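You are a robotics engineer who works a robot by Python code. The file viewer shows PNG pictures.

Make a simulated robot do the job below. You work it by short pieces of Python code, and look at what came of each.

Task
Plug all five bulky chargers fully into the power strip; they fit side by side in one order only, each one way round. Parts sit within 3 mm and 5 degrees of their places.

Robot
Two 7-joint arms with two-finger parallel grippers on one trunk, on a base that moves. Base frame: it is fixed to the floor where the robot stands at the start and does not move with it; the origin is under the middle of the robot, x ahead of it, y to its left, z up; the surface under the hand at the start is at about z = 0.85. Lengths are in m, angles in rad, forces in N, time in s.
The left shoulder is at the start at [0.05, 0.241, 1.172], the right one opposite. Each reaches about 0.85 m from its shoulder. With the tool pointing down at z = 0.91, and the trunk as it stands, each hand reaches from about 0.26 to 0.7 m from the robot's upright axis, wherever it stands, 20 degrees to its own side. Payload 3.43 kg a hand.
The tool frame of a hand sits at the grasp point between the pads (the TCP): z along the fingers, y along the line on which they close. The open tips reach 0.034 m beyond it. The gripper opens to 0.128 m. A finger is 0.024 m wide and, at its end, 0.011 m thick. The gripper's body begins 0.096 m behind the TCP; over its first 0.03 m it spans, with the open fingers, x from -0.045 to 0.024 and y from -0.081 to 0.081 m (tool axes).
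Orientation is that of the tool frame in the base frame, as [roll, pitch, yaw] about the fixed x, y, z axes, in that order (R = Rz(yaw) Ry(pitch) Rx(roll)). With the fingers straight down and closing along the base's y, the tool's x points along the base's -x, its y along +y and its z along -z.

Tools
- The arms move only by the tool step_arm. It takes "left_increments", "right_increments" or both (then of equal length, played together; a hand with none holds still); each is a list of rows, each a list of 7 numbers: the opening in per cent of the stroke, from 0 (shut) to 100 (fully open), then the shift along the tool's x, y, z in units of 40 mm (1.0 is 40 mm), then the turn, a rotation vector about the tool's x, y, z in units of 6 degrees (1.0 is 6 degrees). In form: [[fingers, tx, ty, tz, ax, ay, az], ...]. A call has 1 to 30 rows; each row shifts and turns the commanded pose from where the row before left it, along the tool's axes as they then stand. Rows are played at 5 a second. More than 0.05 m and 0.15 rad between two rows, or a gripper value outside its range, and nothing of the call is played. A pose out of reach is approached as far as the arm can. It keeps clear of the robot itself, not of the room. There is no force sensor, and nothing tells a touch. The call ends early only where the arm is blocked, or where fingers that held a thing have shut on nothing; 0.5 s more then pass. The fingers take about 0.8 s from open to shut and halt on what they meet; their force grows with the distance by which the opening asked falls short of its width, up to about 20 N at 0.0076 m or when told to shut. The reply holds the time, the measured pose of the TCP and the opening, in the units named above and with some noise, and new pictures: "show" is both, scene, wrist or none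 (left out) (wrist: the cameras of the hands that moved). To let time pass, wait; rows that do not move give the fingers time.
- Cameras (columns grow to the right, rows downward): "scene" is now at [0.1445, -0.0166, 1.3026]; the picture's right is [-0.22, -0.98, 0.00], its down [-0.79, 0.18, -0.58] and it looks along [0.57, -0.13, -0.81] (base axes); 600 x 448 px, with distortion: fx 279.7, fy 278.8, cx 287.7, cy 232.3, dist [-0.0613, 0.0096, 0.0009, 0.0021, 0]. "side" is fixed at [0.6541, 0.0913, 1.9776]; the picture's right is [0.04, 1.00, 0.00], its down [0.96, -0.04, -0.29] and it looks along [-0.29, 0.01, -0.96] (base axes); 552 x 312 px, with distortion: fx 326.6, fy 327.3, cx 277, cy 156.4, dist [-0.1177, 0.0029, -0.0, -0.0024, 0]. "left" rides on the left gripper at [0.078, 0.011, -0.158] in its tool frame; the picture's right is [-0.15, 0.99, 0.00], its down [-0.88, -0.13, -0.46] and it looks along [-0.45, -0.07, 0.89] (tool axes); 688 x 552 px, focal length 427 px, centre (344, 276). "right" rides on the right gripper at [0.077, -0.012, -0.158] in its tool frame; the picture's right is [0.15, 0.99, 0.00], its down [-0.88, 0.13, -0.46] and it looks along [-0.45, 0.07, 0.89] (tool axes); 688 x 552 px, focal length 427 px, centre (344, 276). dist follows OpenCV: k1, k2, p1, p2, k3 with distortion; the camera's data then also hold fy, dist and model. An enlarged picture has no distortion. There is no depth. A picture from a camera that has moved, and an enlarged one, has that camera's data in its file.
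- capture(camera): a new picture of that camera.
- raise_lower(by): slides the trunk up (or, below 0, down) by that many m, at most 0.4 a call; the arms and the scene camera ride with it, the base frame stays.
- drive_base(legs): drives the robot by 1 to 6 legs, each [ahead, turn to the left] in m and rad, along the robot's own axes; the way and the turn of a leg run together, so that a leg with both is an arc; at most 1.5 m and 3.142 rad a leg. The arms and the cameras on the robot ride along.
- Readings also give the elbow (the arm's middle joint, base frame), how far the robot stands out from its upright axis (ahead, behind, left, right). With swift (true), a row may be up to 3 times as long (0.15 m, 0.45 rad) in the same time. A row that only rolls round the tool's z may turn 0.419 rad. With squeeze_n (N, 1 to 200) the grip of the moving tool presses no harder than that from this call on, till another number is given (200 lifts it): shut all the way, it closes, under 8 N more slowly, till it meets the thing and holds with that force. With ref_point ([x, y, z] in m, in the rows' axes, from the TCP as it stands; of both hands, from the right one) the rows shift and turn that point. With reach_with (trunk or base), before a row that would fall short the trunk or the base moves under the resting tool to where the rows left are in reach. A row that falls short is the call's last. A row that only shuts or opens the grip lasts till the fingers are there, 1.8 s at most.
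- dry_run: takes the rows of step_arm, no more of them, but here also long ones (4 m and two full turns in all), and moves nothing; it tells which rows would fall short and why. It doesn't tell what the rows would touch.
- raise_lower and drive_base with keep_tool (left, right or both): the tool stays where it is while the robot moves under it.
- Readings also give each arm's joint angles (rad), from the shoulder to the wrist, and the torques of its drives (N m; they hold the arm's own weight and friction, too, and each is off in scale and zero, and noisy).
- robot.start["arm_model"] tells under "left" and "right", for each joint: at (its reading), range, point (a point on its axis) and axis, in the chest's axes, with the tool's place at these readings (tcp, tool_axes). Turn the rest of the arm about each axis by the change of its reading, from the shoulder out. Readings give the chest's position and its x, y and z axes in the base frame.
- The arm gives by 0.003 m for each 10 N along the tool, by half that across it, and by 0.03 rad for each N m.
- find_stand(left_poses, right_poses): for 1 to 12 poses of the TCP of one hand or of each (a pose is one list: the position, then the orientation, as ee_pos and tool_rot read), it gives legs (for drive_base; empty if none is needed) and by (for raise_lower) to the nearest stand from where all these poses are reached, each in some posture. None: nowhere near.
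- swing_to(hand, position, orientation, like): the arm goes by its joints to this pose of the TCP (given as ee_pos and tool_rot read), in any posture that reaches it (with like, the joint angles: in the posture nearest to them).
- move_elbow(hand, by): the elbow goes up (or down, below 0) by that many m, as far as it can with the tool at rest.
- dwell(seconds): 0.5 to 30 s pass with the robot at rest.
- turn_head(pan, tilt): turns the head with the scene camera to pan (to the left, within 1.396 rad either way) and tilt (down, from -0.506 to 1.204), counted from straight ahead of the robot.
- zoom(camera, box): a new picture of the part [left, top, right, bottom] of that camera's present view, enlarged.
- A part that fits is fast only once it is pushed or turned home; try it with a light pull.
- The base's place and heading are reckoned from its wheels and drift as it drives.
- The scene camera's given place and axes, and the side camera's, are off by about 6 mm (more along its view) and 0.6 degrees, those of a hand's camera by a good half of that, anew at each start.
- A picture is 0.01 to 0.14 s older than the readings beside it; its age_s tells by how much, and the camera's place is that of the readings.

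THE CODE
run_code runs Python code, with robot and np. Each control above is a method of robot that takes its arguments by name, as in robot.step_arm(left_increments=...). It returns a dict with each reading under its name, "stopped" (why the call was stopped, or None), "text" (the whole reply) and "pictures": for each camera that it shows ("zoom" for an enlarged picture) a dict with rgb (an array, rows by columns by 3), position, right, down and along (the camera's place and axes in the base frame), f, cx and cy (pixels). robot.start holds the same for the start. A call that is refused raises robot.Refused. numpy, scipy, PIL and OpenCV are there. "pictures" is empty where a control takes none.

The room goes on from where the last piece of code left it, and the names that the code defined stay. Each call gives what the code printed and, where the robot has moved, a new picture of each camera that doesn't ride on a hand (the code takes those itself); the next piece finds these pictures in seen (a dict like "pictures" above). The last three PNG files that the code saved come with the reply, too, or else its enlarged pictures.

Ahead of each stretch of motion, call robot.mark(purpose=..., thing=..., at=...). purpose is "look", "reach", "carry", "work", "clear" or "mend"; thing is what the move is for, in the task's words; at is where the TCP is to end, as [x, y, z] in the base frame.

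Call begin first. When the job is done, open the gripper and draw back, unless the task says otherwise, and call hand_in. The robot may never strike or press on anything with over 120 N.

Request:
begin()

```text
The code runs in /workdir/runs/start0.
clock: 0.0
left_ee_pos: [0.2374, 0.4482, 1.1291]
left_tool_rot: [3.141, -0.001, -3.141]
left_gripper_width: 0.1283
left_joint angles: [0.887, 2.023, -0.391, 2.093, 2.107, -1.871, 0.325]
left_joint torques: [1.08, 6.3, 4.84, -2.51, -0.03, -0.07, 0.03]
left_elbow: [-0.0382, 0.5235, 1.2704]
right_ee_pos: [0.2941, -0.0801, 1.0774]
right_tool_rot: [3.14, -0.001, 3.141]
right_gripper_width: 0.1279
right_joint angles: [1.642, 0.436, -1.115, 2.152, -1.232, 1.932, -1.349]
right_joint torques: [9.2, -0.21, 6.35, -1.51, -0.08, 0.05, 0.1]
right_elbow: [0.338, -0.3542, 1.2004]
trunk travel left (down, up): [-0.343, 0.058]
robot x, y, heading: [0.0009, -0.0053, -0.001]
stands out: [0.398, 0.28, 0.592, 0.422]
chest position: [0.0003, -0.0005, 1.1718]
chest axes: [[1.0, 0.0, 0.0], [0.0, 1.0, 0.0], [0.0, 0.0, 1.0]]
head pan, tilt: [-0.22, 0.946]
at 0 s; pictures: scene, side
```

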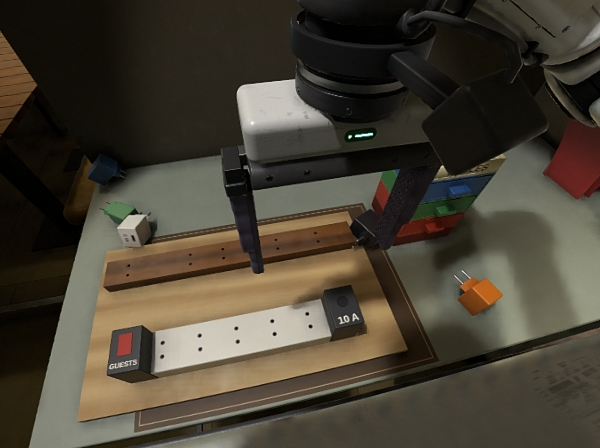

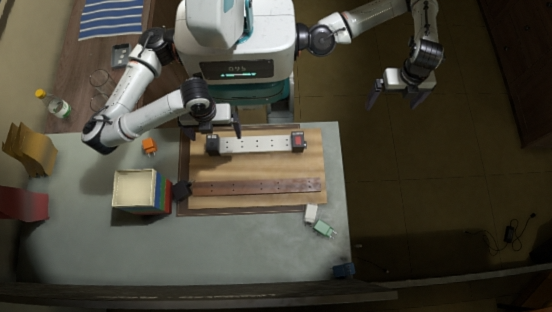

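```python
from PIL import Image
import json
print(robot.start.keys())
for k,v in robot.start.items():
    if k not in('pictures','text'): print(k,v)
def sv(p,name):
    Image.fromarray(p['rgb']).save(name)
r=robot.zoom(camera='scene',box=[80,220,400,420]); p=r['pictures']['zoom']; sv(p,'a.png'); print({k:v for k,v in p.items() if k!='rgb'},p['rgb'].shape)
r=robot.zoom(camera='side',box=[130,110,370,290]); p=r['pictures']['zoom']; sv(p,'b.png'); print({k:v for k,v in p.items() if k!='rgb'},p['rgb'].shape)
r=robot.capture(camera='right'); p=r['pictures']['right']; sv(p,'c.png'); print({k:v for k,v in p.items() if k!='rgb'},p['rgb'].shape)
print(r['text'])
```

```text
dict_keys(['stopped', 'text', 'clock', 'left_ee_pos', 'left_tool_rot', 'left_gripper_width', 'left_joint angles', 'left_joint torques', 'left_elbow', 'right_ee_pos', 'right_tool_rot', 'right_gripper_width', 'right_joint angles', 'right_joint torques', 'right_elbow', 'trunk travel left (down, up)', 'robot x, y, heading', 'stands out', 'chest position', 'chest axes', 'head pan, tilt', 'pictures', 'arm_model'])
stopped None
clock 0.0
left_ee_pos [0.2374, 0.4482, 1.1291]
left_tool_rot [3.141, -0.001, -3.141]
left_gripper_width 0.1283
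left_joint angles [0.887, 2.023, -0.391, 2.093, 2.107, -1.871, 0.325]
left_joint torques [1.08, 6.3, 4.84, -2.51, -0.03, -0.07, 0.03]
left_elbow [-0.0382, 0.5235, 1.2704]
right_ee_pos [0.2941, -0.0801, 1.0774]
right_tool_rot [3.14, -0.001, 3.141]
right_gripper_width 0.1279
right_joint angles [1.642, 0.436, -1.115, 2.152, -1.232, 1.932, -1.349]
right_joint torques [9.2, -0.21, 6.35, -1.51, -0.08, 0.05, 0.1]
right_elbow [0.338, -0.3542, 1.2004]
trunk travel left (down, up) [-0.343, 0.058]
robot x, y, heading [0.0009, -0.0053, -0.001]
stands out [0.398, 0.28, 0.592, 0.422]
chest position [0.0003, -0.0005, 1.1718]
chest axes [[1.0, 0.0, 0.0], [0.0, 1.0, 0.0], [0.0, 0.0, 1.0]]
head pan, tilt [-0.22, 0.946]
arm_model {'left': {'at': [0.88575, 2.02196, -0.3906, 2.09265, 2.10679, -1.87029, 0.32498], 'range': [[-1.15192, 2.96706], [-0.40143, 2.56563], [-2.56563, 2.56563], [0.03491, 2.51327], [-2.86234, 2.86234], [-2.00713, 2.00713], [-3.00197, 3.00197]], 'point': [[0.05, 0.1767, 0.0], [0.05, 0.2411, 0.0], [0.0186, 0.3248, 0.0257], [-0.0377, 0.5234, 0.0955], [0.0519, 0.5114, 0.1336], [0.2366, 0.4493, 0.1939], [0.2366, 0.4493, 0.1389]], 'axis': [[0.0, -1.0, 0.0], [0.6327, 0.0, 0.7744], [0.3377, -0.8999, -0.2759], [0.4036, 0.4033, -0.8213], [-0.9055, 0.3047, -0.2954], [-0.3189, -0.9478, -0.0002], [-0.0004, -0.0001, 1.0]], 'slides': [False, False, False, False, False, False, False], 'tcp': [0.2367, 0.4493, -0.0421], 'tool_axes': [[-1.0, -0.0005, -0.0004], [-0.0005, 1.0, 0.0001], [0.0004, 0.0001, -1.0]]}, 'right': {'at': [1.6427, 0.43686, -1.11561, 2.15199, -1.23185, 1.93173, -1.34862], 'range': [[-1.15192, 2.96706], [-0.40143, 2.56563], [-2.56563, 2.56563], [0.03491, 2.51327], [-2.86234, 2.86234], [-2.00713, 2.00713], [-3.00197, 3.00197]], 'point': [[0.05, -0.1768, 0.0], [0.05, -0.2412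, 0.0], [0.134, -0.2805, 0.0061], [0.3371, -0.356, 0.0295], [0.3363, -0.2666, 0.0697], [0.2943, -0.0804, 0.1418], [0.2942, -0.0804, 0.0868]], 'axis': [[0.0, -1.0, 0.0], [0.0719, 0.0, -0.9974], [0.9038, -0.423, 0.0652], [-0.2501, -0.3984, 0.8824], [-0.2059, 0.9125, 0.3536], [-0.9754, -0.2204, 0.0007], [-0.0008, 0.0003, -1.0]], 'slides': [False, False, False, False, False, False, False], 'tcp': [0.2941, -0.0803, -0.0942], 'tool_axes': [[-1.0, 0.0, 0.0008], [0.0, 1.0, 0.0003], [-0.0008, 0.0003, -1.0]]}}
{'position': array([ 0.1445, -0.0166,  1.3026]), 'right': array([-0.2173, -0.9761,  0.    ]), 'down': array([-0.7918,  0.1763, -0.5848]), 'along': array([ 0.5708, -0.1271, -0.8112]), 'f': 497.6, 'cx': 394.0, 'cy': 57.0, 'age_s': 0.087} (447, 600, 3)
{'position': array([0.6541, 0.0913, 1.9776]), 'right': array([0.0424, 0.9991, 0.    ]), 'down': array([ 0.9557, -0.0406, -0.2917]), 'along': array([-0.2914,  0.0124, -0.9565]), 'f': 549.2, 'cx': 324.0, 'cy': 79.7, 'age_s': 0.1} (315, 552, 3)
{'position': array([ 0.2177, -0.0915,  1.2374]), 'right': array([-1.451e-01,  9.894e-01,  9.000e-04]), 'down': array([0.881 , 0.1288, 0.4551]), 'along': array([ 0.4503,  0.0668, -0.8904]), 'f': 426.7, 'cx': 344.0, 'cy': 276.0, 'age_s': 0.1} (552, 688, 3)
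taken
at 0 s; pictures: a.png, b.png, c.png
```

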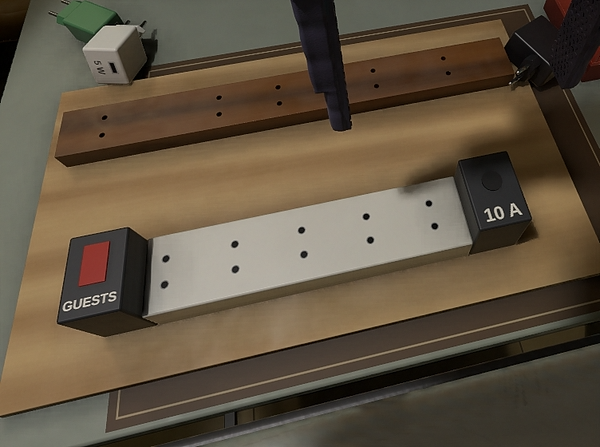

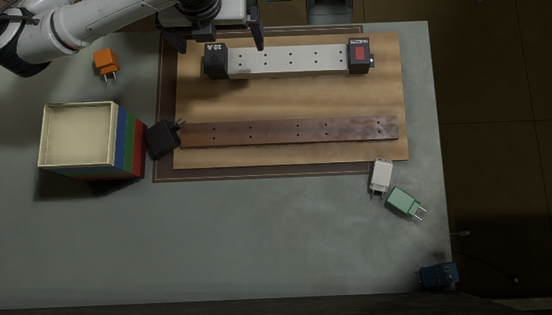

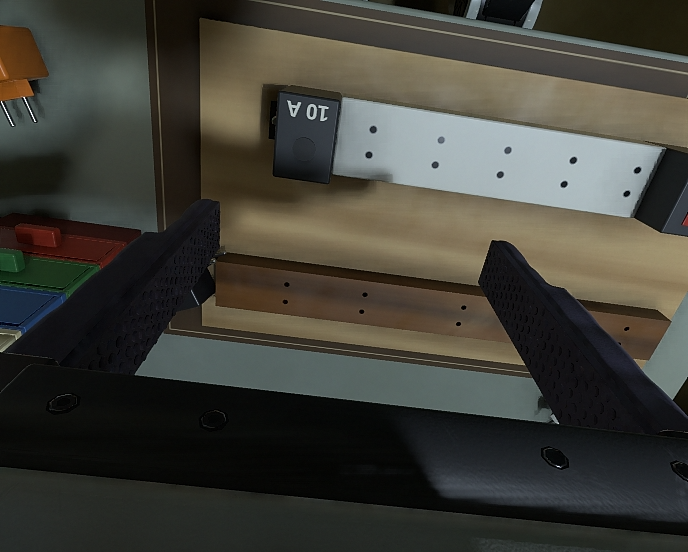

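```python
import cv2
Z={}
def zoom(cam,box,key=None):
    r=robot.zoom(camera=cam,box=[float(b) for b in box]); p=r['pictures']['zoom']
    if key: Z[key]=p
    return p
def zc(cam,cx,cy,w,key=None):
    asp={'scene':448/600,'side':312/552,'left':552/688,'right':552/688}[cam]
    return zoom(cam,[cx-w/2,cy-w*asp/2,cx+w/2,cy+w*asp/2],key)
def mont(ps,name,cols=2,scale=1):
    ims=[p['rgb'] if isinstance(p,dict) else p for p in ps]
    if scale!=1: ims=[cv2.resize(i,None,fx=scale,fy=scale,interpolation=cv2.INTER_CUBIC) for i in ims]
    h=max(i.shape[0] for i in ims); w=max(i.shape[1] for i in ims)
    rows=(len(ims)+cols-1)//cols
    M=np.zeros((h*rows,w*cols,3),np.uint8)
    for k,i in enumerate(ims):
        M[(k//cols)*h:(k//cols)*h+i.shape[0],(k%cols)*w:(k%cols)*w+i.shape[1]]=i
    Image.fromarray(M).save(name); print(name,'tile',w,h)
mont([zc('scene',478,293,100,'s_or'),zc('scene',365,230,100,'s_bk'),zc('scene',128,222,100,'s_wg'),zc('scene',108,170,100,'s_bl')],'a.png')
mont([zc('side',150,148,92,'d_or'),zc('side',182,190,92,'d_bk'),zc('side',320,222,92,'d_wg'),zc('side',344,270,92,'d_bl')],'b.png')
for k,p in Z.items(): print(k,p['f'],p['cx'],p['cy'],p['rgb'].shape)
p=robot.capture(camera='left')['pictures']['left']; sv(p,'c.png')
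```

```text
a.png tile 600 447
b.png tile 552 315
s_or 1541.0 -782.6 -125.0 (447, 600, 3)
s_bk 1651.0 -160.3 237.5 (447, 600, 3)
s_wg 1561.0 1219.6 284.1 (447, 600, 3)
s_bl 1513.9 1313.8 578.0 (447, 600, 3)
d_or 1851.6 1013.5 206.5 (315, 552, 3)
d_bk 1892.7 836.6 -41.7 (315, 552, 3)
d_wg 1915.2 18.0 -232.3 (315, 552, 3)
d_bl 1805.2 -108.7 -487.8 (315, 552, 3)
at 0 s; pictures: a.png, b.png, c.png
```

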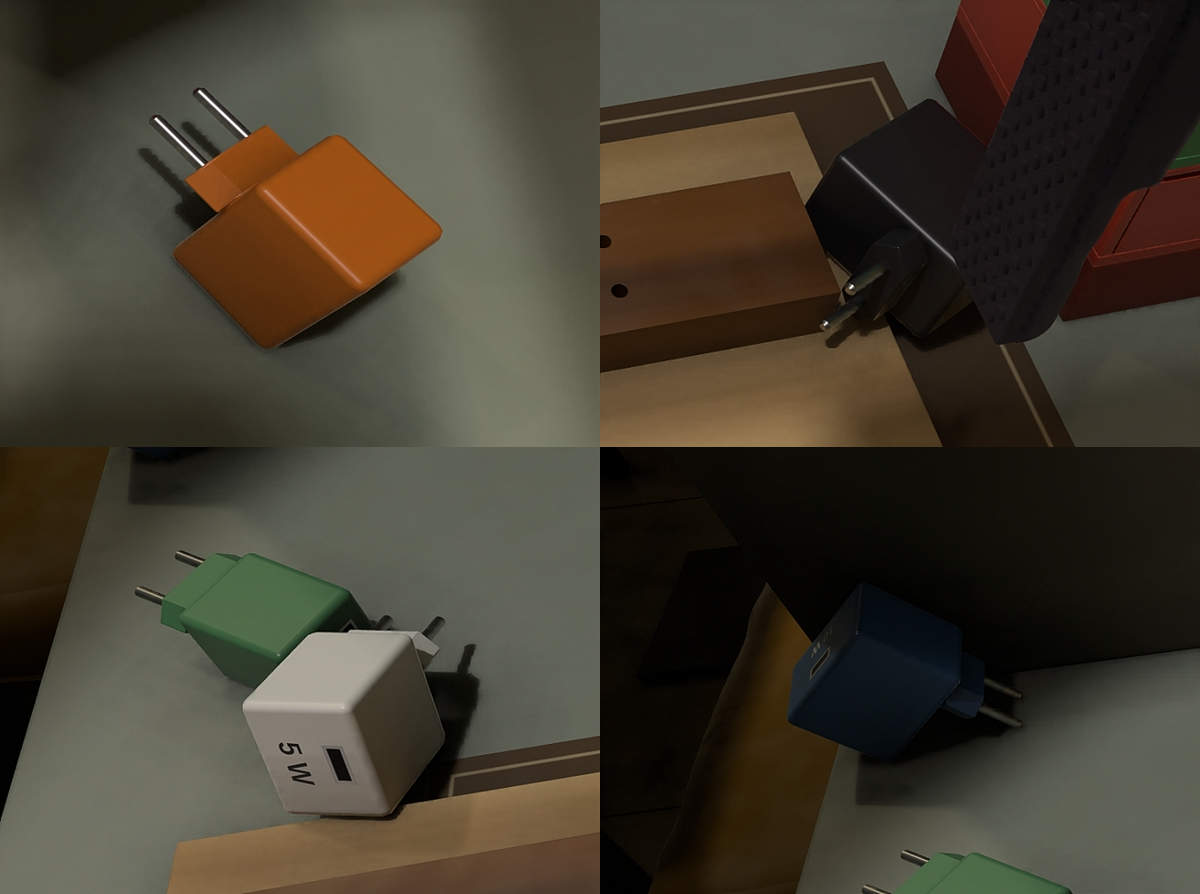

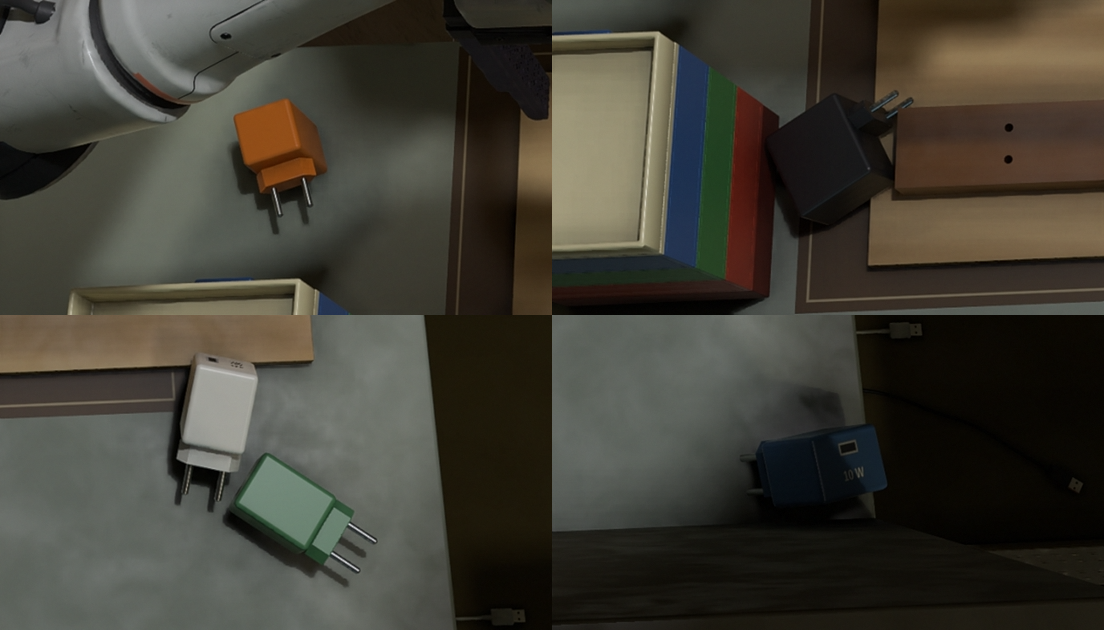

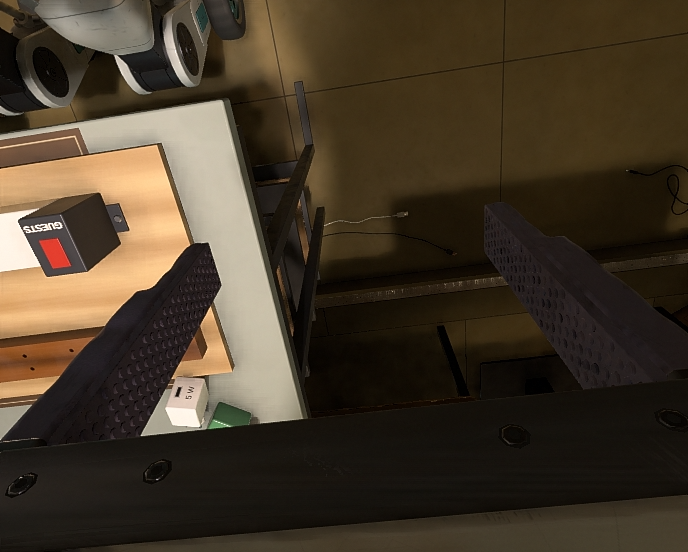

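```python
from scipy.spatial.transform import Rotation as Rot
from scipy.optimize import least_squares
np.set_printoptions(precision=4,suppress=True,linewidth=160)
def camR(p):
    M=np.array([p['right'],p['down'],p['along']],float).T
    u,s,vt=np.linalg.svd(M); return u@vt
def proj(p,X):
    X=np.atleast_2d(X); Y=(X-p['position'])@camR(p)
    return np.c_[p['f']*Y[:,0]/Y[:,2]+p['cx'],p['f']*Y[:,1]/Y[:,2]+p['cy']]
def ray(p,uv):
    d=camR(p)@np.array([(uv[0]-p['cx'])/p['f'],(uv[1]-p['cy'])/p['f'],1]); return np.array(p['position']),d/np.linalg.norm(d)
def onz(p,uv,z):
    o,d=ray(p,uv); return o+d*(z-o[2])/d[2]
def tri(obs):
    A=np.zeros((3,3));b=np.zeros(3)
    for p,uv in obs:
        o,d=ray(p,uv); P=np.eye(3)-np.outer(d,d); A+=P;b+=P@o
    X=np.linalg.solve(A,b)
    e=[np.linalg.norm(np.cross(X-ray(p,uv)[0],ray(p,uv)[1])) for p,uv in obs]
    return X,np.array(e)
mont([zc('scene',150,352,110,'s_st1'),zc('scene',237,338,110,'s_st2'),zc('scene',325,315,110,'s_st3'),zc('scene',150,265,110,'s_r1')],'a.png')
mont([zc('side',228,144,92,'d_st1'),zc('side',285,144,92,'d_st2'),zc('side',228,188,92,'d_r1'),zc('side',290,188,92,'d_r2')],'b.png')
mont([zc('right',335,140,170,'r_st1'),zc('right',475,160,170,'r_st2'),zc('right',600,180,170,'r_st3'),zc('right',60,80,120,'r_or')],'c.png')
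```

```text
a.png tile 600 447
b.png tile 552 315
c.png tile 688 552
at 0 s; pictures: a.png, b.png, c.png
```

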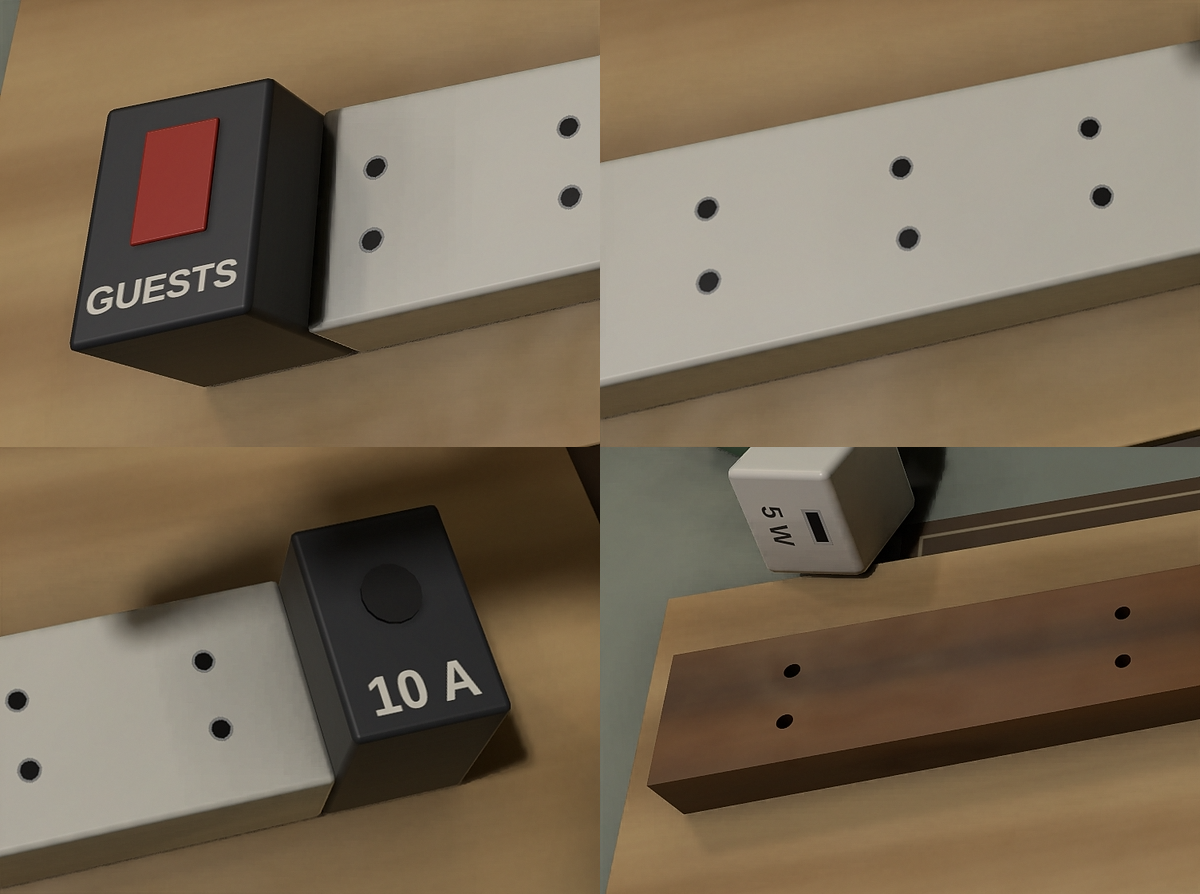

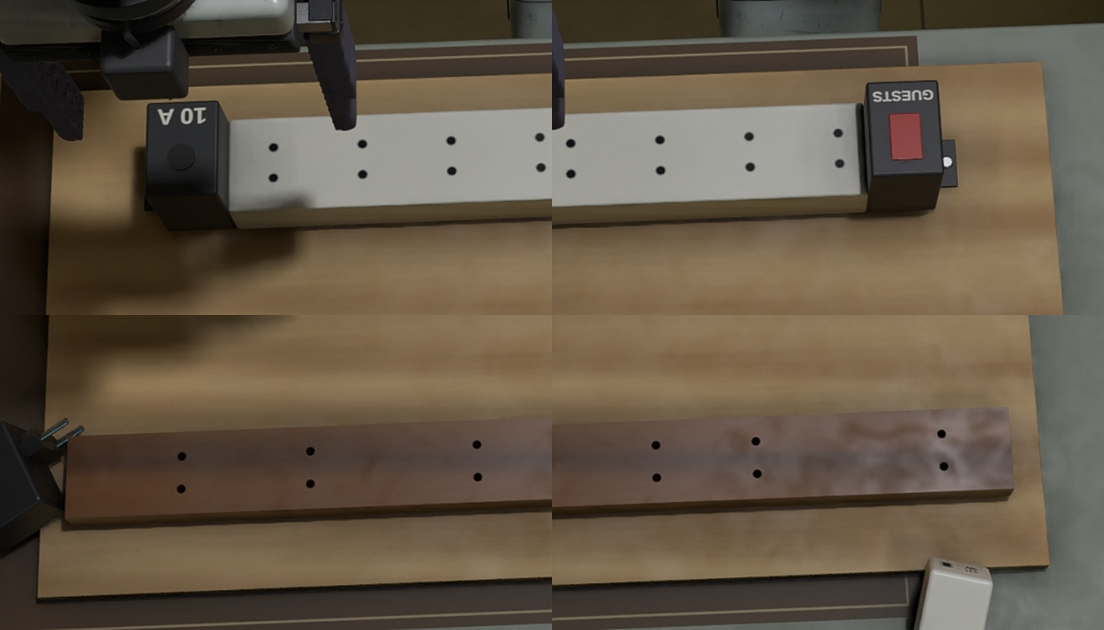

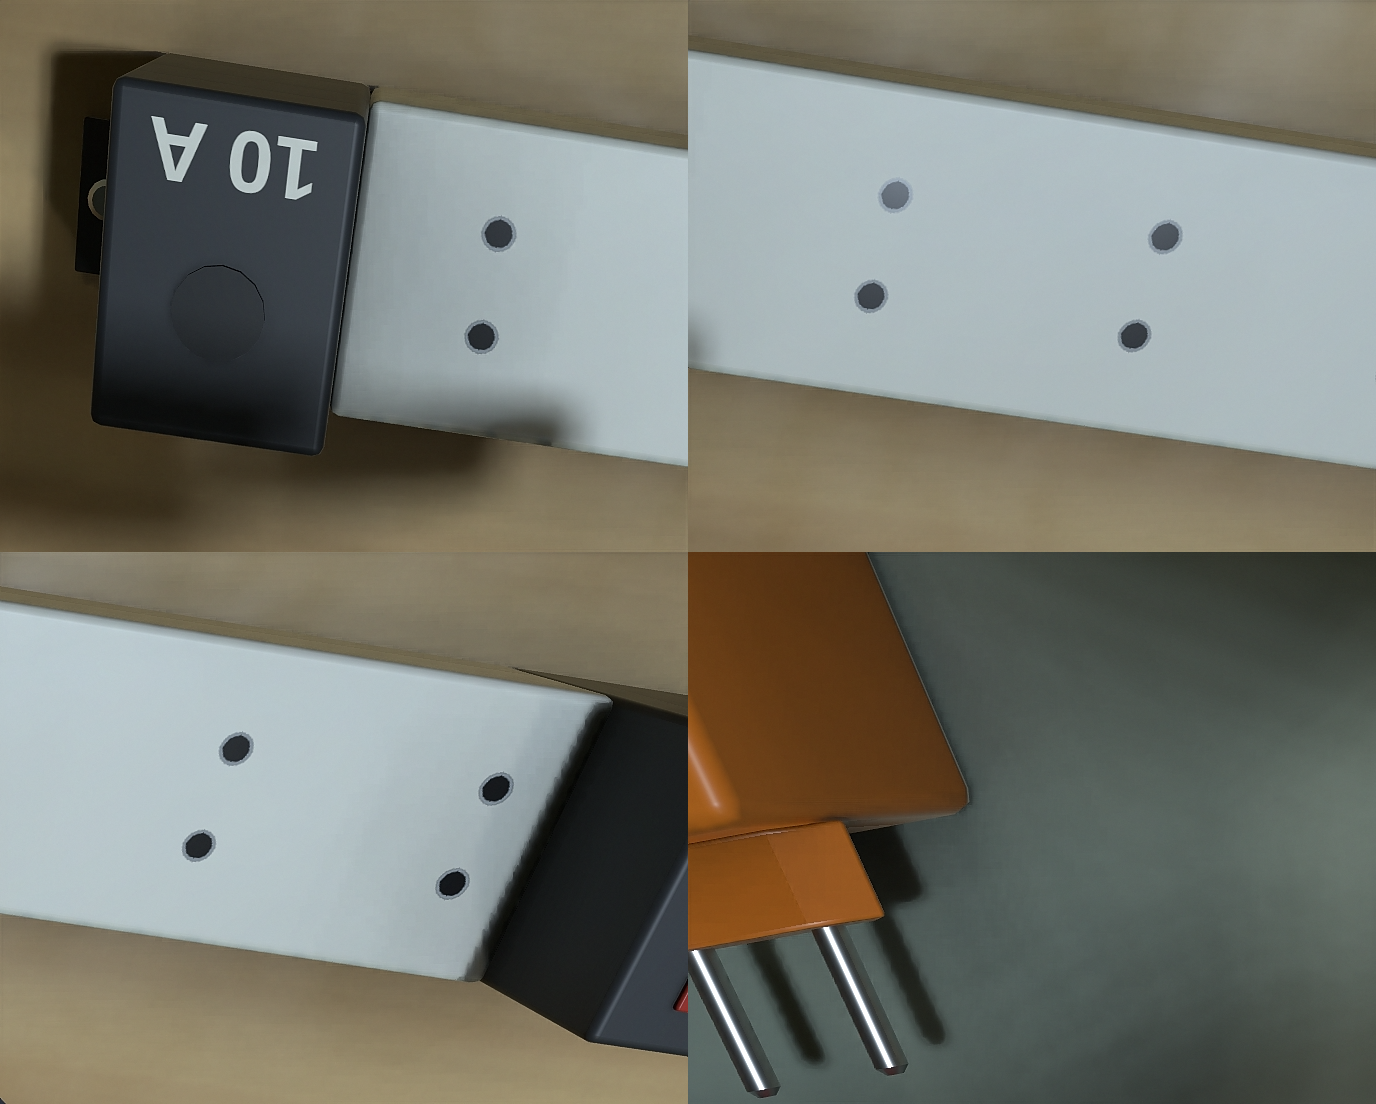

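```python
def blob(p,uv,r):
    g=cv2.cvtColor(p['rgb'],cv2.COLOR_RGB2GRAY).astype(float)
    u,v=uv
    for it in range(3):
        u0,v0=int(round(u)),int(round(v))
        R=int(r*1.7)
        ys,xs=np.mgrid[max(v0-R,0):min(v0+R+1,g.shape[0]),max(u0-R,0):min(u0+R+1,g.shape[1])]
        w=g[ys,xs]; d=np.hypot(xs-u,ys-v)
        bg=np.median(w[(d>r*1.35)&(d<r*1.7)]); fg=np.median(w[d<r*0.4])
        m=np.clip(((bg-w)/(bg-fg)-0.45)/0.3,0,1)*(d<r*1.4)
        u,v=(m*xs).sum()/m.sum(),(m*ys).sum()/m.sum()
    return np.array([u+0.5,v+0.5])
# sockets numbered 0..4 from GUESTS (+y) to 10A (-y); n near, f far
OBS=[]
def add(name,key,uv,r=None):
    p=Z[key]; q=blob(p,uv,r) if r else np.array(uv,float)+0.5
    OBS.append((name,key,q))
for n,k,uv in [('S0f','s_st1',(376,167)),('S0n','s_st1',(371,240)),('S1f','s_st2',(107,208)),('S1n','s_st2',(108,281)),('S2f','s_st2',(301,167)),('S2n','s_st2',(308,238)),('S3f','s_st2',(489,128)),('S3n','s_st2',(501,196)),('S4f','s_st3',(203,214)),('S4n','s_st3',(221,282))]: add(n,k,uv,11)
for n,k,uv in [('S4n','d_st1',(273,147)),('S4f','d_st1',(273,177)),('S3n','d_st1',(362,144)),('S3f','d_st1',(362,174)),('S2n','d_st1',(451,140)),('S2f','d_st1',(451,171)),('S1n','d_st2',(197,136)),('S1f','d_st2',(198,167)),('S0n','d_st2',(286,133)),('S0f','d_st2',(287,163))]: add(n,k,uv,5)
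for n,k,uv in [('S4n','r_st1',(498,233)),('S4f','r_st1',(481,336)),('S3n','r_st2',(207,195)),('S3f','r_st2',(183,296)),('S2n','r_st2',(477,236)),('S2f','r_st2',(446,335)),('S1n','r_st3',(236,196)),('S1f','r_st3',(199,293)),('S0n','r_st3',(496,236)),('S0f','r_st3',(452,332))]: add(n,k,uv,17)
for n,k,uv in [('R4n','d_r1',(181,141)),('R4f','d_r1',(181,174)),('R3n','d_r1',(310,136)),('R3f','d_r1',(310,168)),('R2n','d_r1',(477,129)),('R2f','d_r1',(477,162)),('R1n','d_r2',(203,126)),('R1f','d_r2',(205,159)),('R0n','d_r2',(389,119)),('R0f','d_r2',(391,151))]: add(n,k,uv,5)
for n,k,uv in [('R0f','s_r1',(192,223)),('R0n','s_r1',(184,274)),('R1f','s_r1',(522,165)),('R1n','s_r1',(522,214))]: add(n,k,uv,8)
for n in sorted(set(o[0] for o in OBS)):
    ob=[(Z[k],q) for m,k,q in OBS if m==n]
    if len(ob)>1: print(n,*tri(ob))
mont([zc('scene',300,240,110,'s_r2'),zc('scene',100,400,110,'s_c1'),zc('scene',400,340,110,'s_c2'),zc('scene',130,180,160,'s_bl2')],'a.png')
mont([zc('left',205,405,115,'l_wg'),zc('left',75,235,140,'l_g'),zc('left',60,360,115,'l_r'),zc('left',190,130,140,'l_c')],'b.png')
mont([zc('right',325,298,150,'r_r1'),zc('right',460,315,150,'r_r2'),zc('right',610,335,150,'r_r3'),zc('right',210,290,130,'r_bk')],'c.png')
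```

```text
R0f [0.4346 0.2102 0.8753] [0.0031 0.0031]
R0n [0.4155 0.2104 0.8749] [0.0028 0.0028]
R1f [0.4341 0.1018 0.8746] [0.0036 0.0036]
R1n [0.4149 0.102  0.8744] [0.0035 0.0035]
S0f [0.2821 0.1419 0.8983] [0.0072 0.0032 0.0071]
S0n [0.263  0.1419 0.8985] [0.0071 0.0033 0.007 ]
S1f [0.2818 0.0895 0.8977] [0.0074 0.0031 0.0071]
S1n [0.2628 0.0895 0.8977] [0.0073 0.0032 0.007 ]
S2f [0.2817 0.037  0.8968] [0.0077 0.0029 0.007 ]
S2n [0.2626 0.0371 0.8967] [0.0076 0.003  0.007 ]
S3f [ 0.2815 -0.0157  0.8958] [0.0079 0.0027 0.0069]
S3n [ 0.2624 -0.0156  0.8957] [0.0078 0.0028 0.0068]
S4f [ 0.2813 -0.0686  0.8947] [0.0082 0.0025 0.0068]
S4n [ 0.2622 -0.0685  0.8944] [0.0081 0.0026 0.0067]
a.png tile 600 447
b.png tile 688 552
c.png tile 688 552
at 0 s; pictures: a.png, b.png, c.png
```

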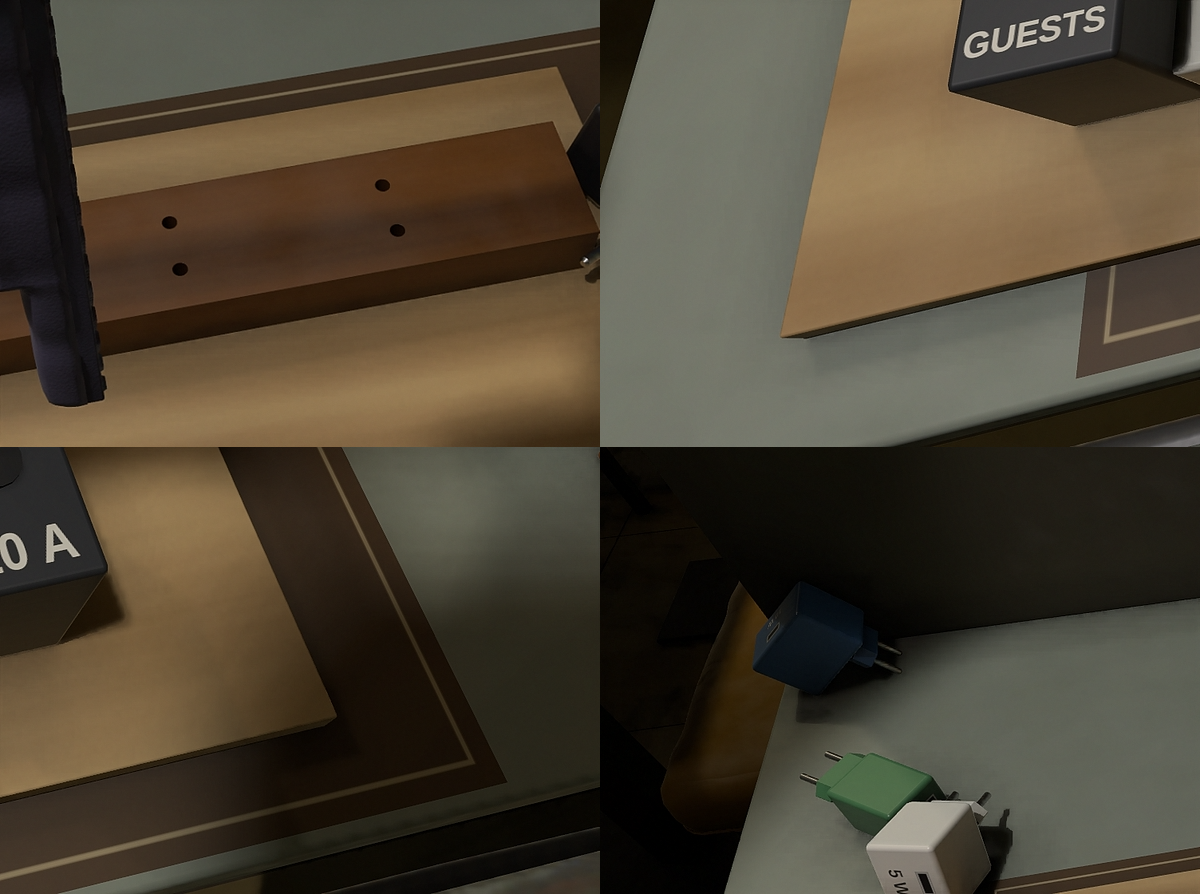

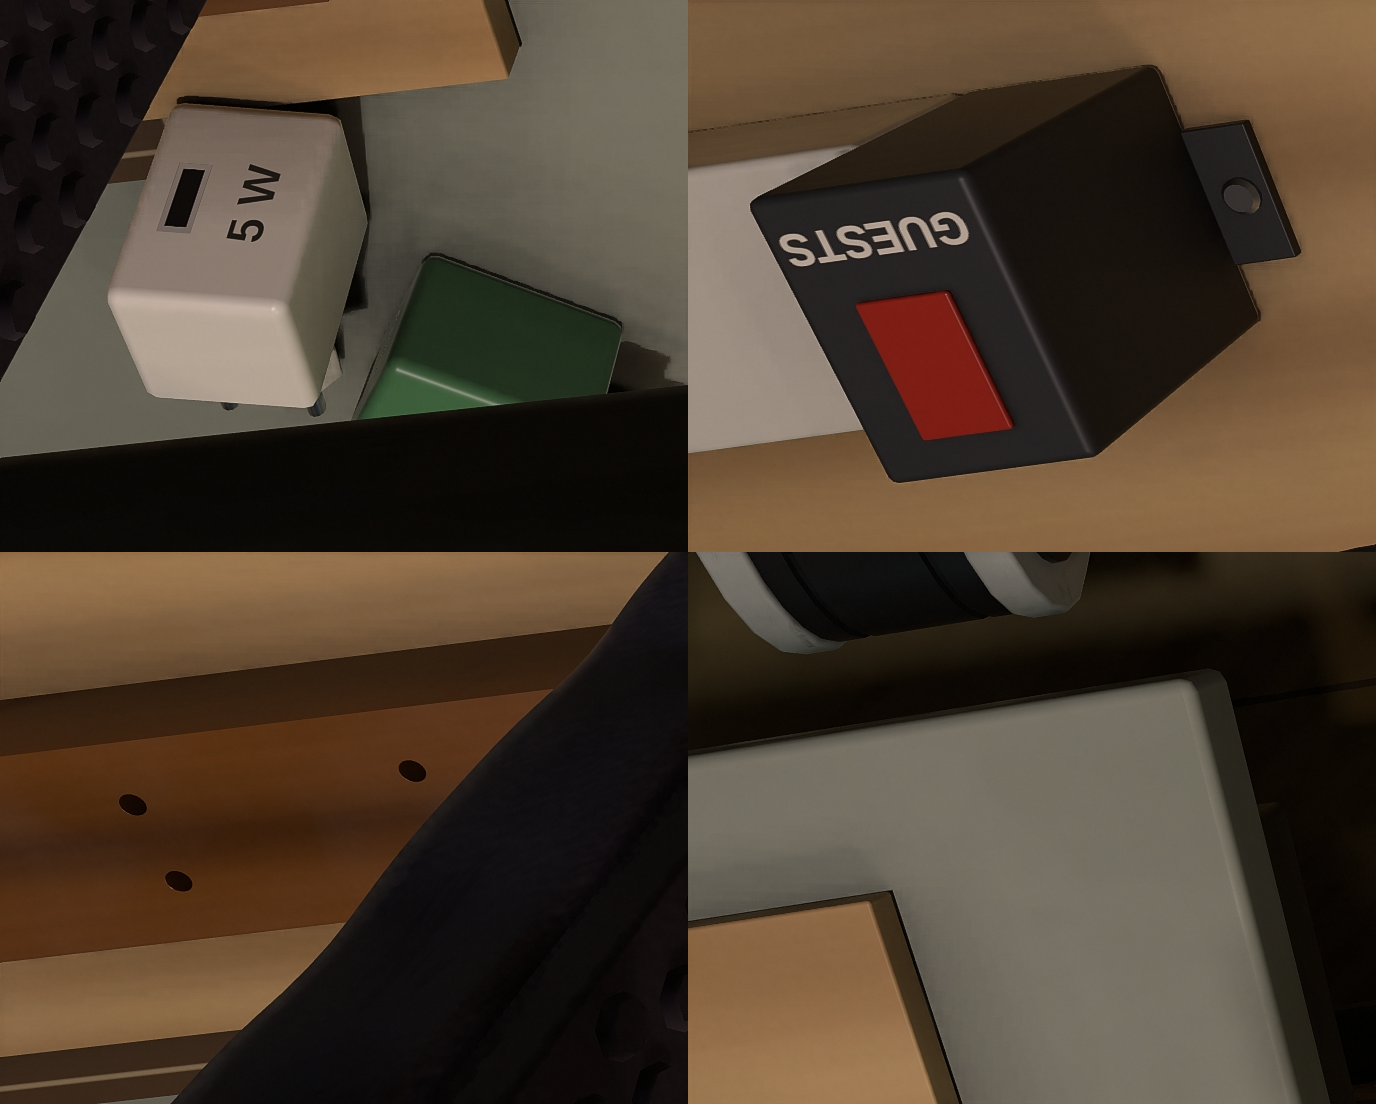

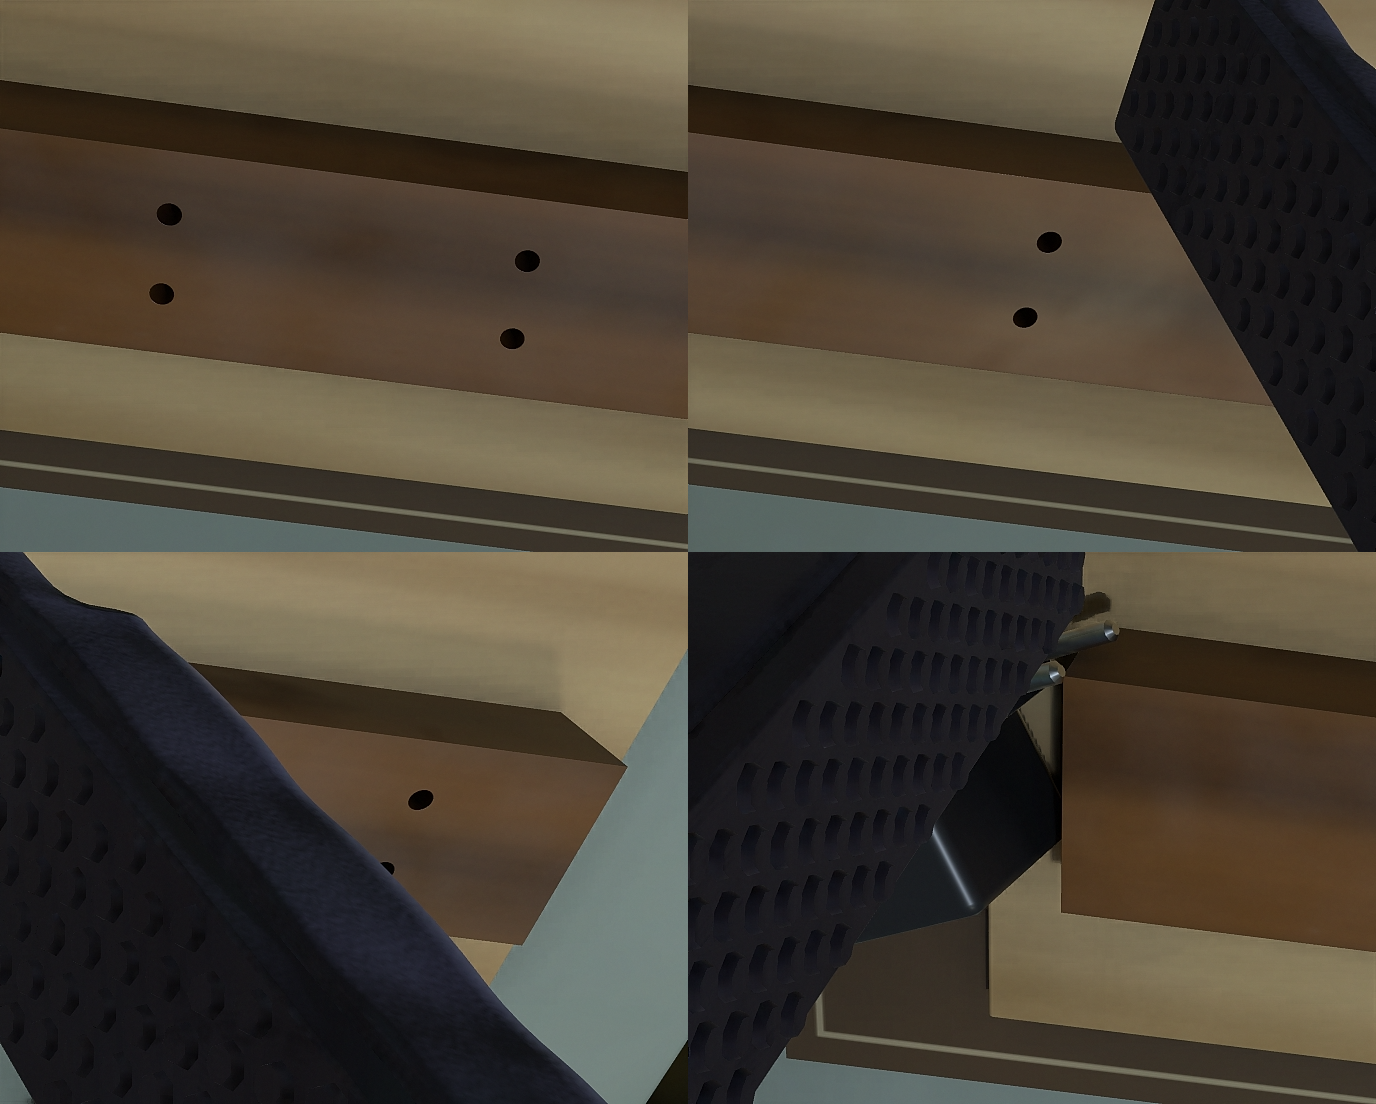

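```python
for n,k,uv in [('R3f','s_r2',(169,222)),('R3n','s_r2',(180,269)),('R4f','s_r2',(382,185)),('R4n','s_r2',(397,230))]: add(n,k,uv,8)
for n,k,uv in [('R2n','l_r',(132,252)),('R2f','l_r',(178,329)),('R1n','l_r',(412,219)),('R4n','r_r1',(169,214)),('R4f','r_r1',(161,293)),('R3n','r_r1',(527,261)),('R3f','r_r1',(512,338)),('R2n','r_r2',(361,242)),('R2f','r_r2',(337,317)),('R0n','r_r3',(420,248))]: add(n,k,uv,13)
NB=len(OBS)
for n,k,uv in [('Bfm','s_r2',(557,67)),('Cfm','s_r2',(553,122)),('Bnp','s_c1',(181,335)),('Mnp','s_c1',(476,377)),('Lnp','s_c1',(508,341)),('Bnm','s_c2',(336,269)),
 ('Cfp','s_r1',(74,208)),('Cnp','s_r1',(47,338)),('Dnp','s_r1',(84,367)),('Bfp','s_r1',(69,152)),('Mfm','s_bk',(283,62)),('Lfm','s_bk',(274,79)),
 ('Wnm','l_g',(169,305)),('Wnp','l_g',(260,293)),('Wfp','l_g',(324,428)),('Wfm','l_g',(235,440)),('Bnp','l_c',(184,349)),('Bfp','l_wg',(509,77)),
 ('Cnp','r_r3',(627,214)),('Cfp','r_r3',(522,392)),('Dnp','r_r3',(562,160)),('Cfm','r_bk',(374,360)),('Bfm','r_bk',(303,464)),('Mfm','r_bk',(99,505)),('Lfm','r_bk',(132,480)),
 ('Bfm','d_r1',(38,283)),('Bfp','d_r2',(496,250)),('Bnp','d_st2',(489,62)),('Wnm','d_st2',(337,114)),('Wnp','d_st2',(367,113)),('Wfp','d_st2',(368,158)),('Wfm','d_st2',(339,159)),
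 ('Mnp','d_st2',(365,36)),('Lnp','d_st2',(354,46)),('Mfm','d_bk',(243,312)),('Lfm','d_bk',(254,300)),
 ('Wfp','s_st1',(147,131)),('Wfm','s_st1',(217,118)),('Wnm','s_st1',(205,228)),('Wnp','s_st1',(131,243))]: add(n,k,uv)
grp=lambda k:k.split('_')[0]
G0={}
for g in 'sdrl':
    ps=[p for k,p in Z.items() if grp(k)==g]
    G0[g]=(np.mean([p['position'] for p in ps],0),Rot.from_matrix([camR(p) for p in ps]).mean().as_matrix())
    print(g,np.std([p['position'] for p in ps],0),np.std([p['along'] for p in ps],0))
names=[n for n in sorted(set(o[0] for o in OBS)) if len(set(grp(o[1]) for o in OBS if o[0]==n))>1]
X0=np.array([tri([(Z[k],q) for m,k,q in OBS if m==n])[0] for n in names])
def unpack(x):
    G={g:(G0[g][0]+x[6*i:6*i+3],Rot.from_rotvec(x[6*i+3:6*i+6]).as_matrix()@G0[g][1]) for i,g in enumerate('sdrl')}
    return G,dict(zip(names,x[24:].reshape(-1,3)))
def res(x):
    G,X=unpack(x); r=[]
    for i,(n,k,q) in enumerate(OBS):
        if n not in X: continue
        o,R=G[grp(k)]; Y=(X[n]-o)@R; p=Z[k]
        r+=list((np.array([p['f']*Y[0]/Y[2]+p['cx'],p['f']*Y[1]/Y[2]+p['cy']])-q)/(0.3 if i<NB else 1.5))
    for i,g in enumerate('sdrl'):
        s=1 if g in 'sd' else 0.55
        r+=list(x[6*i:6*i+3]/(0.005*s))+list(x[6*i+3:6*i+6]/(0.008*s))
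    for c in 'SRBC':
        z=np.array([X[n][2] for n in names if n[0]==c]); r+=list((z-z.mean())/(0.0001 if c in 'SR' else 0.0005))
    return np.array(r)
sol=least_squares(res,np.r_[np.zeros(24),X0.ravel()],loss='soft_l1',x_scale=0.001)
G,XL=unpack(sol.x)
print(sol.x[:24].reshape(4,6)); print(np.sqrt(np.mean(sol.fun**2)),np.abs(sol.fun).max())
for n in names: print(n,XL[n])
```

```text
s [0. 0. 0.] [0. 0. 0.]
d [0. 0. 0.] [0. 0. 0.]
r [0. 0. 0.] [0. 0. 0.]
l [0. 0. 0.] [0. 0. 0.]
[[ 0.0018  0.0081  0.0021  0.0006 -0.0036  0.0075]
 [ 0.0018  0.0015  0.0018 -0.0007  0.0061 -0.0008]
 [-0.0015 -0.0005  0.001  -0.0082 -0.0021 -0.0039]
 [ 0.0003 -0.0014 -0.0031 -0.0004  0.0002  0.002 ]]
0.3240840908578051 1.8671910964091925
Bfm [ 0.4851 -0.2064  0.8654]
Bfp [0.4861 0.2715 0.8654]
Bnp [0.2075 0.2723 0.8654]
Cfm [ 0.4434 -0.1862  0.889 ]
Cfp [0.4443 0.2512 0.889 ]
Cnp [0.3969 0.2514 0.8889]
Dnp [0.3966 0.2512 0.8677]
Lfm [ 0.5019 -0.2445  0.8548]
Lnp [0.1887 0.1906 0.8536]
Mfm [ 0.5087 -0.2511  0.8553]
Mnp [0.1822 0.1981 0.8539]
R0f [0.4305 0.2127 0.8883]
R0n [0.4116 0.2128 0.8882]
R1f [0.4303 0.106  0.8883]
R1n [0.4113 0.1061 0.8883]
R2f [0.4302 0.0488 0.8882]
R2n [0.4112 0.0489 0.8882]
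R3f [ 0.4299 -0.0469  0.8882]
R3n [ 0.411  -0.0469  0.8883]
R4f [ 0.4298 -0.1207  0.8883]
R4n [ 0.4108 -0.1206  0.8883]
S0f [0.2808 0.1432 0.9028]
S0n [0.2618 0.1433 0.9028]
S1f [0.2806 0.091  0.9028]
S1n [0.2617 0.091  0.9028]
S2f [0.2805 0.0387 0.9028]
S2n [0.2616 0.0388 0.9028]
S3f [ 0.2804 -0.0136  0.9028]
S3n [ 0.2614 -0.0136  0.9028]
S4f [ 0.2802 -0.066   0.9028]
S4n [ 0.2613 -0.0659  0.9028]
Wfm [0.2911 0.1714 0.9357]
Wfp [0.2913 0.1887 0.9355]
Wnm [0.2639 0.1714 0.9352]
Wnp [0.2641 0.1888 0.9353]
at 0 s; pictures: none, as the robot has not moved
```

```python
def cor(key):
    p=dict(Z[key]); o,R=G[grp(key)]
    p['position']=o; p['right'],p['down'],p['along']=R.T; return p
def enh(im,g=0.55):
    x=im.astype(float)/255; x=x/max(np.percentile(x,99.7),1e-3)
    return (np.clip(x,0,1)**g*255).astype(np.uint8)
zc('scene',476,292,66,'s_or'); zc('side',150,148,60,'d_or'); zc('right',65,75,130,'r_or')
zc('scene',365,231,60,'s_bk2'); zc('side',183,190,60,'d_bk2')
zc('scene',126,224,72,'s_wg'); zc('side',320,222,72,'d_wg')
zc('scene',108,170,56,'s_bl'); zc('side',343,270,52,'d_bl')
mont([enh(Z[k]['rgb'],0.7) for k in ['s_or','d_or','r_or']],'a.png',scale=1)
mont([enh(Z[k]['rgb'],0.5) for k in ['s_bk2','d_bk2','s_bl','d_bl']],'b.png',scale=1)
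mont([enh(Z[k]['rgb'],0.7) for k in ['s_wg','d_wg','l_wg']],'c.png',scale=1)
```

```text
a.png tile 688 552
b.png tile 600 447
c.png tile 688 552
at 0 s; pictures: a.png, b.png, c.png
```

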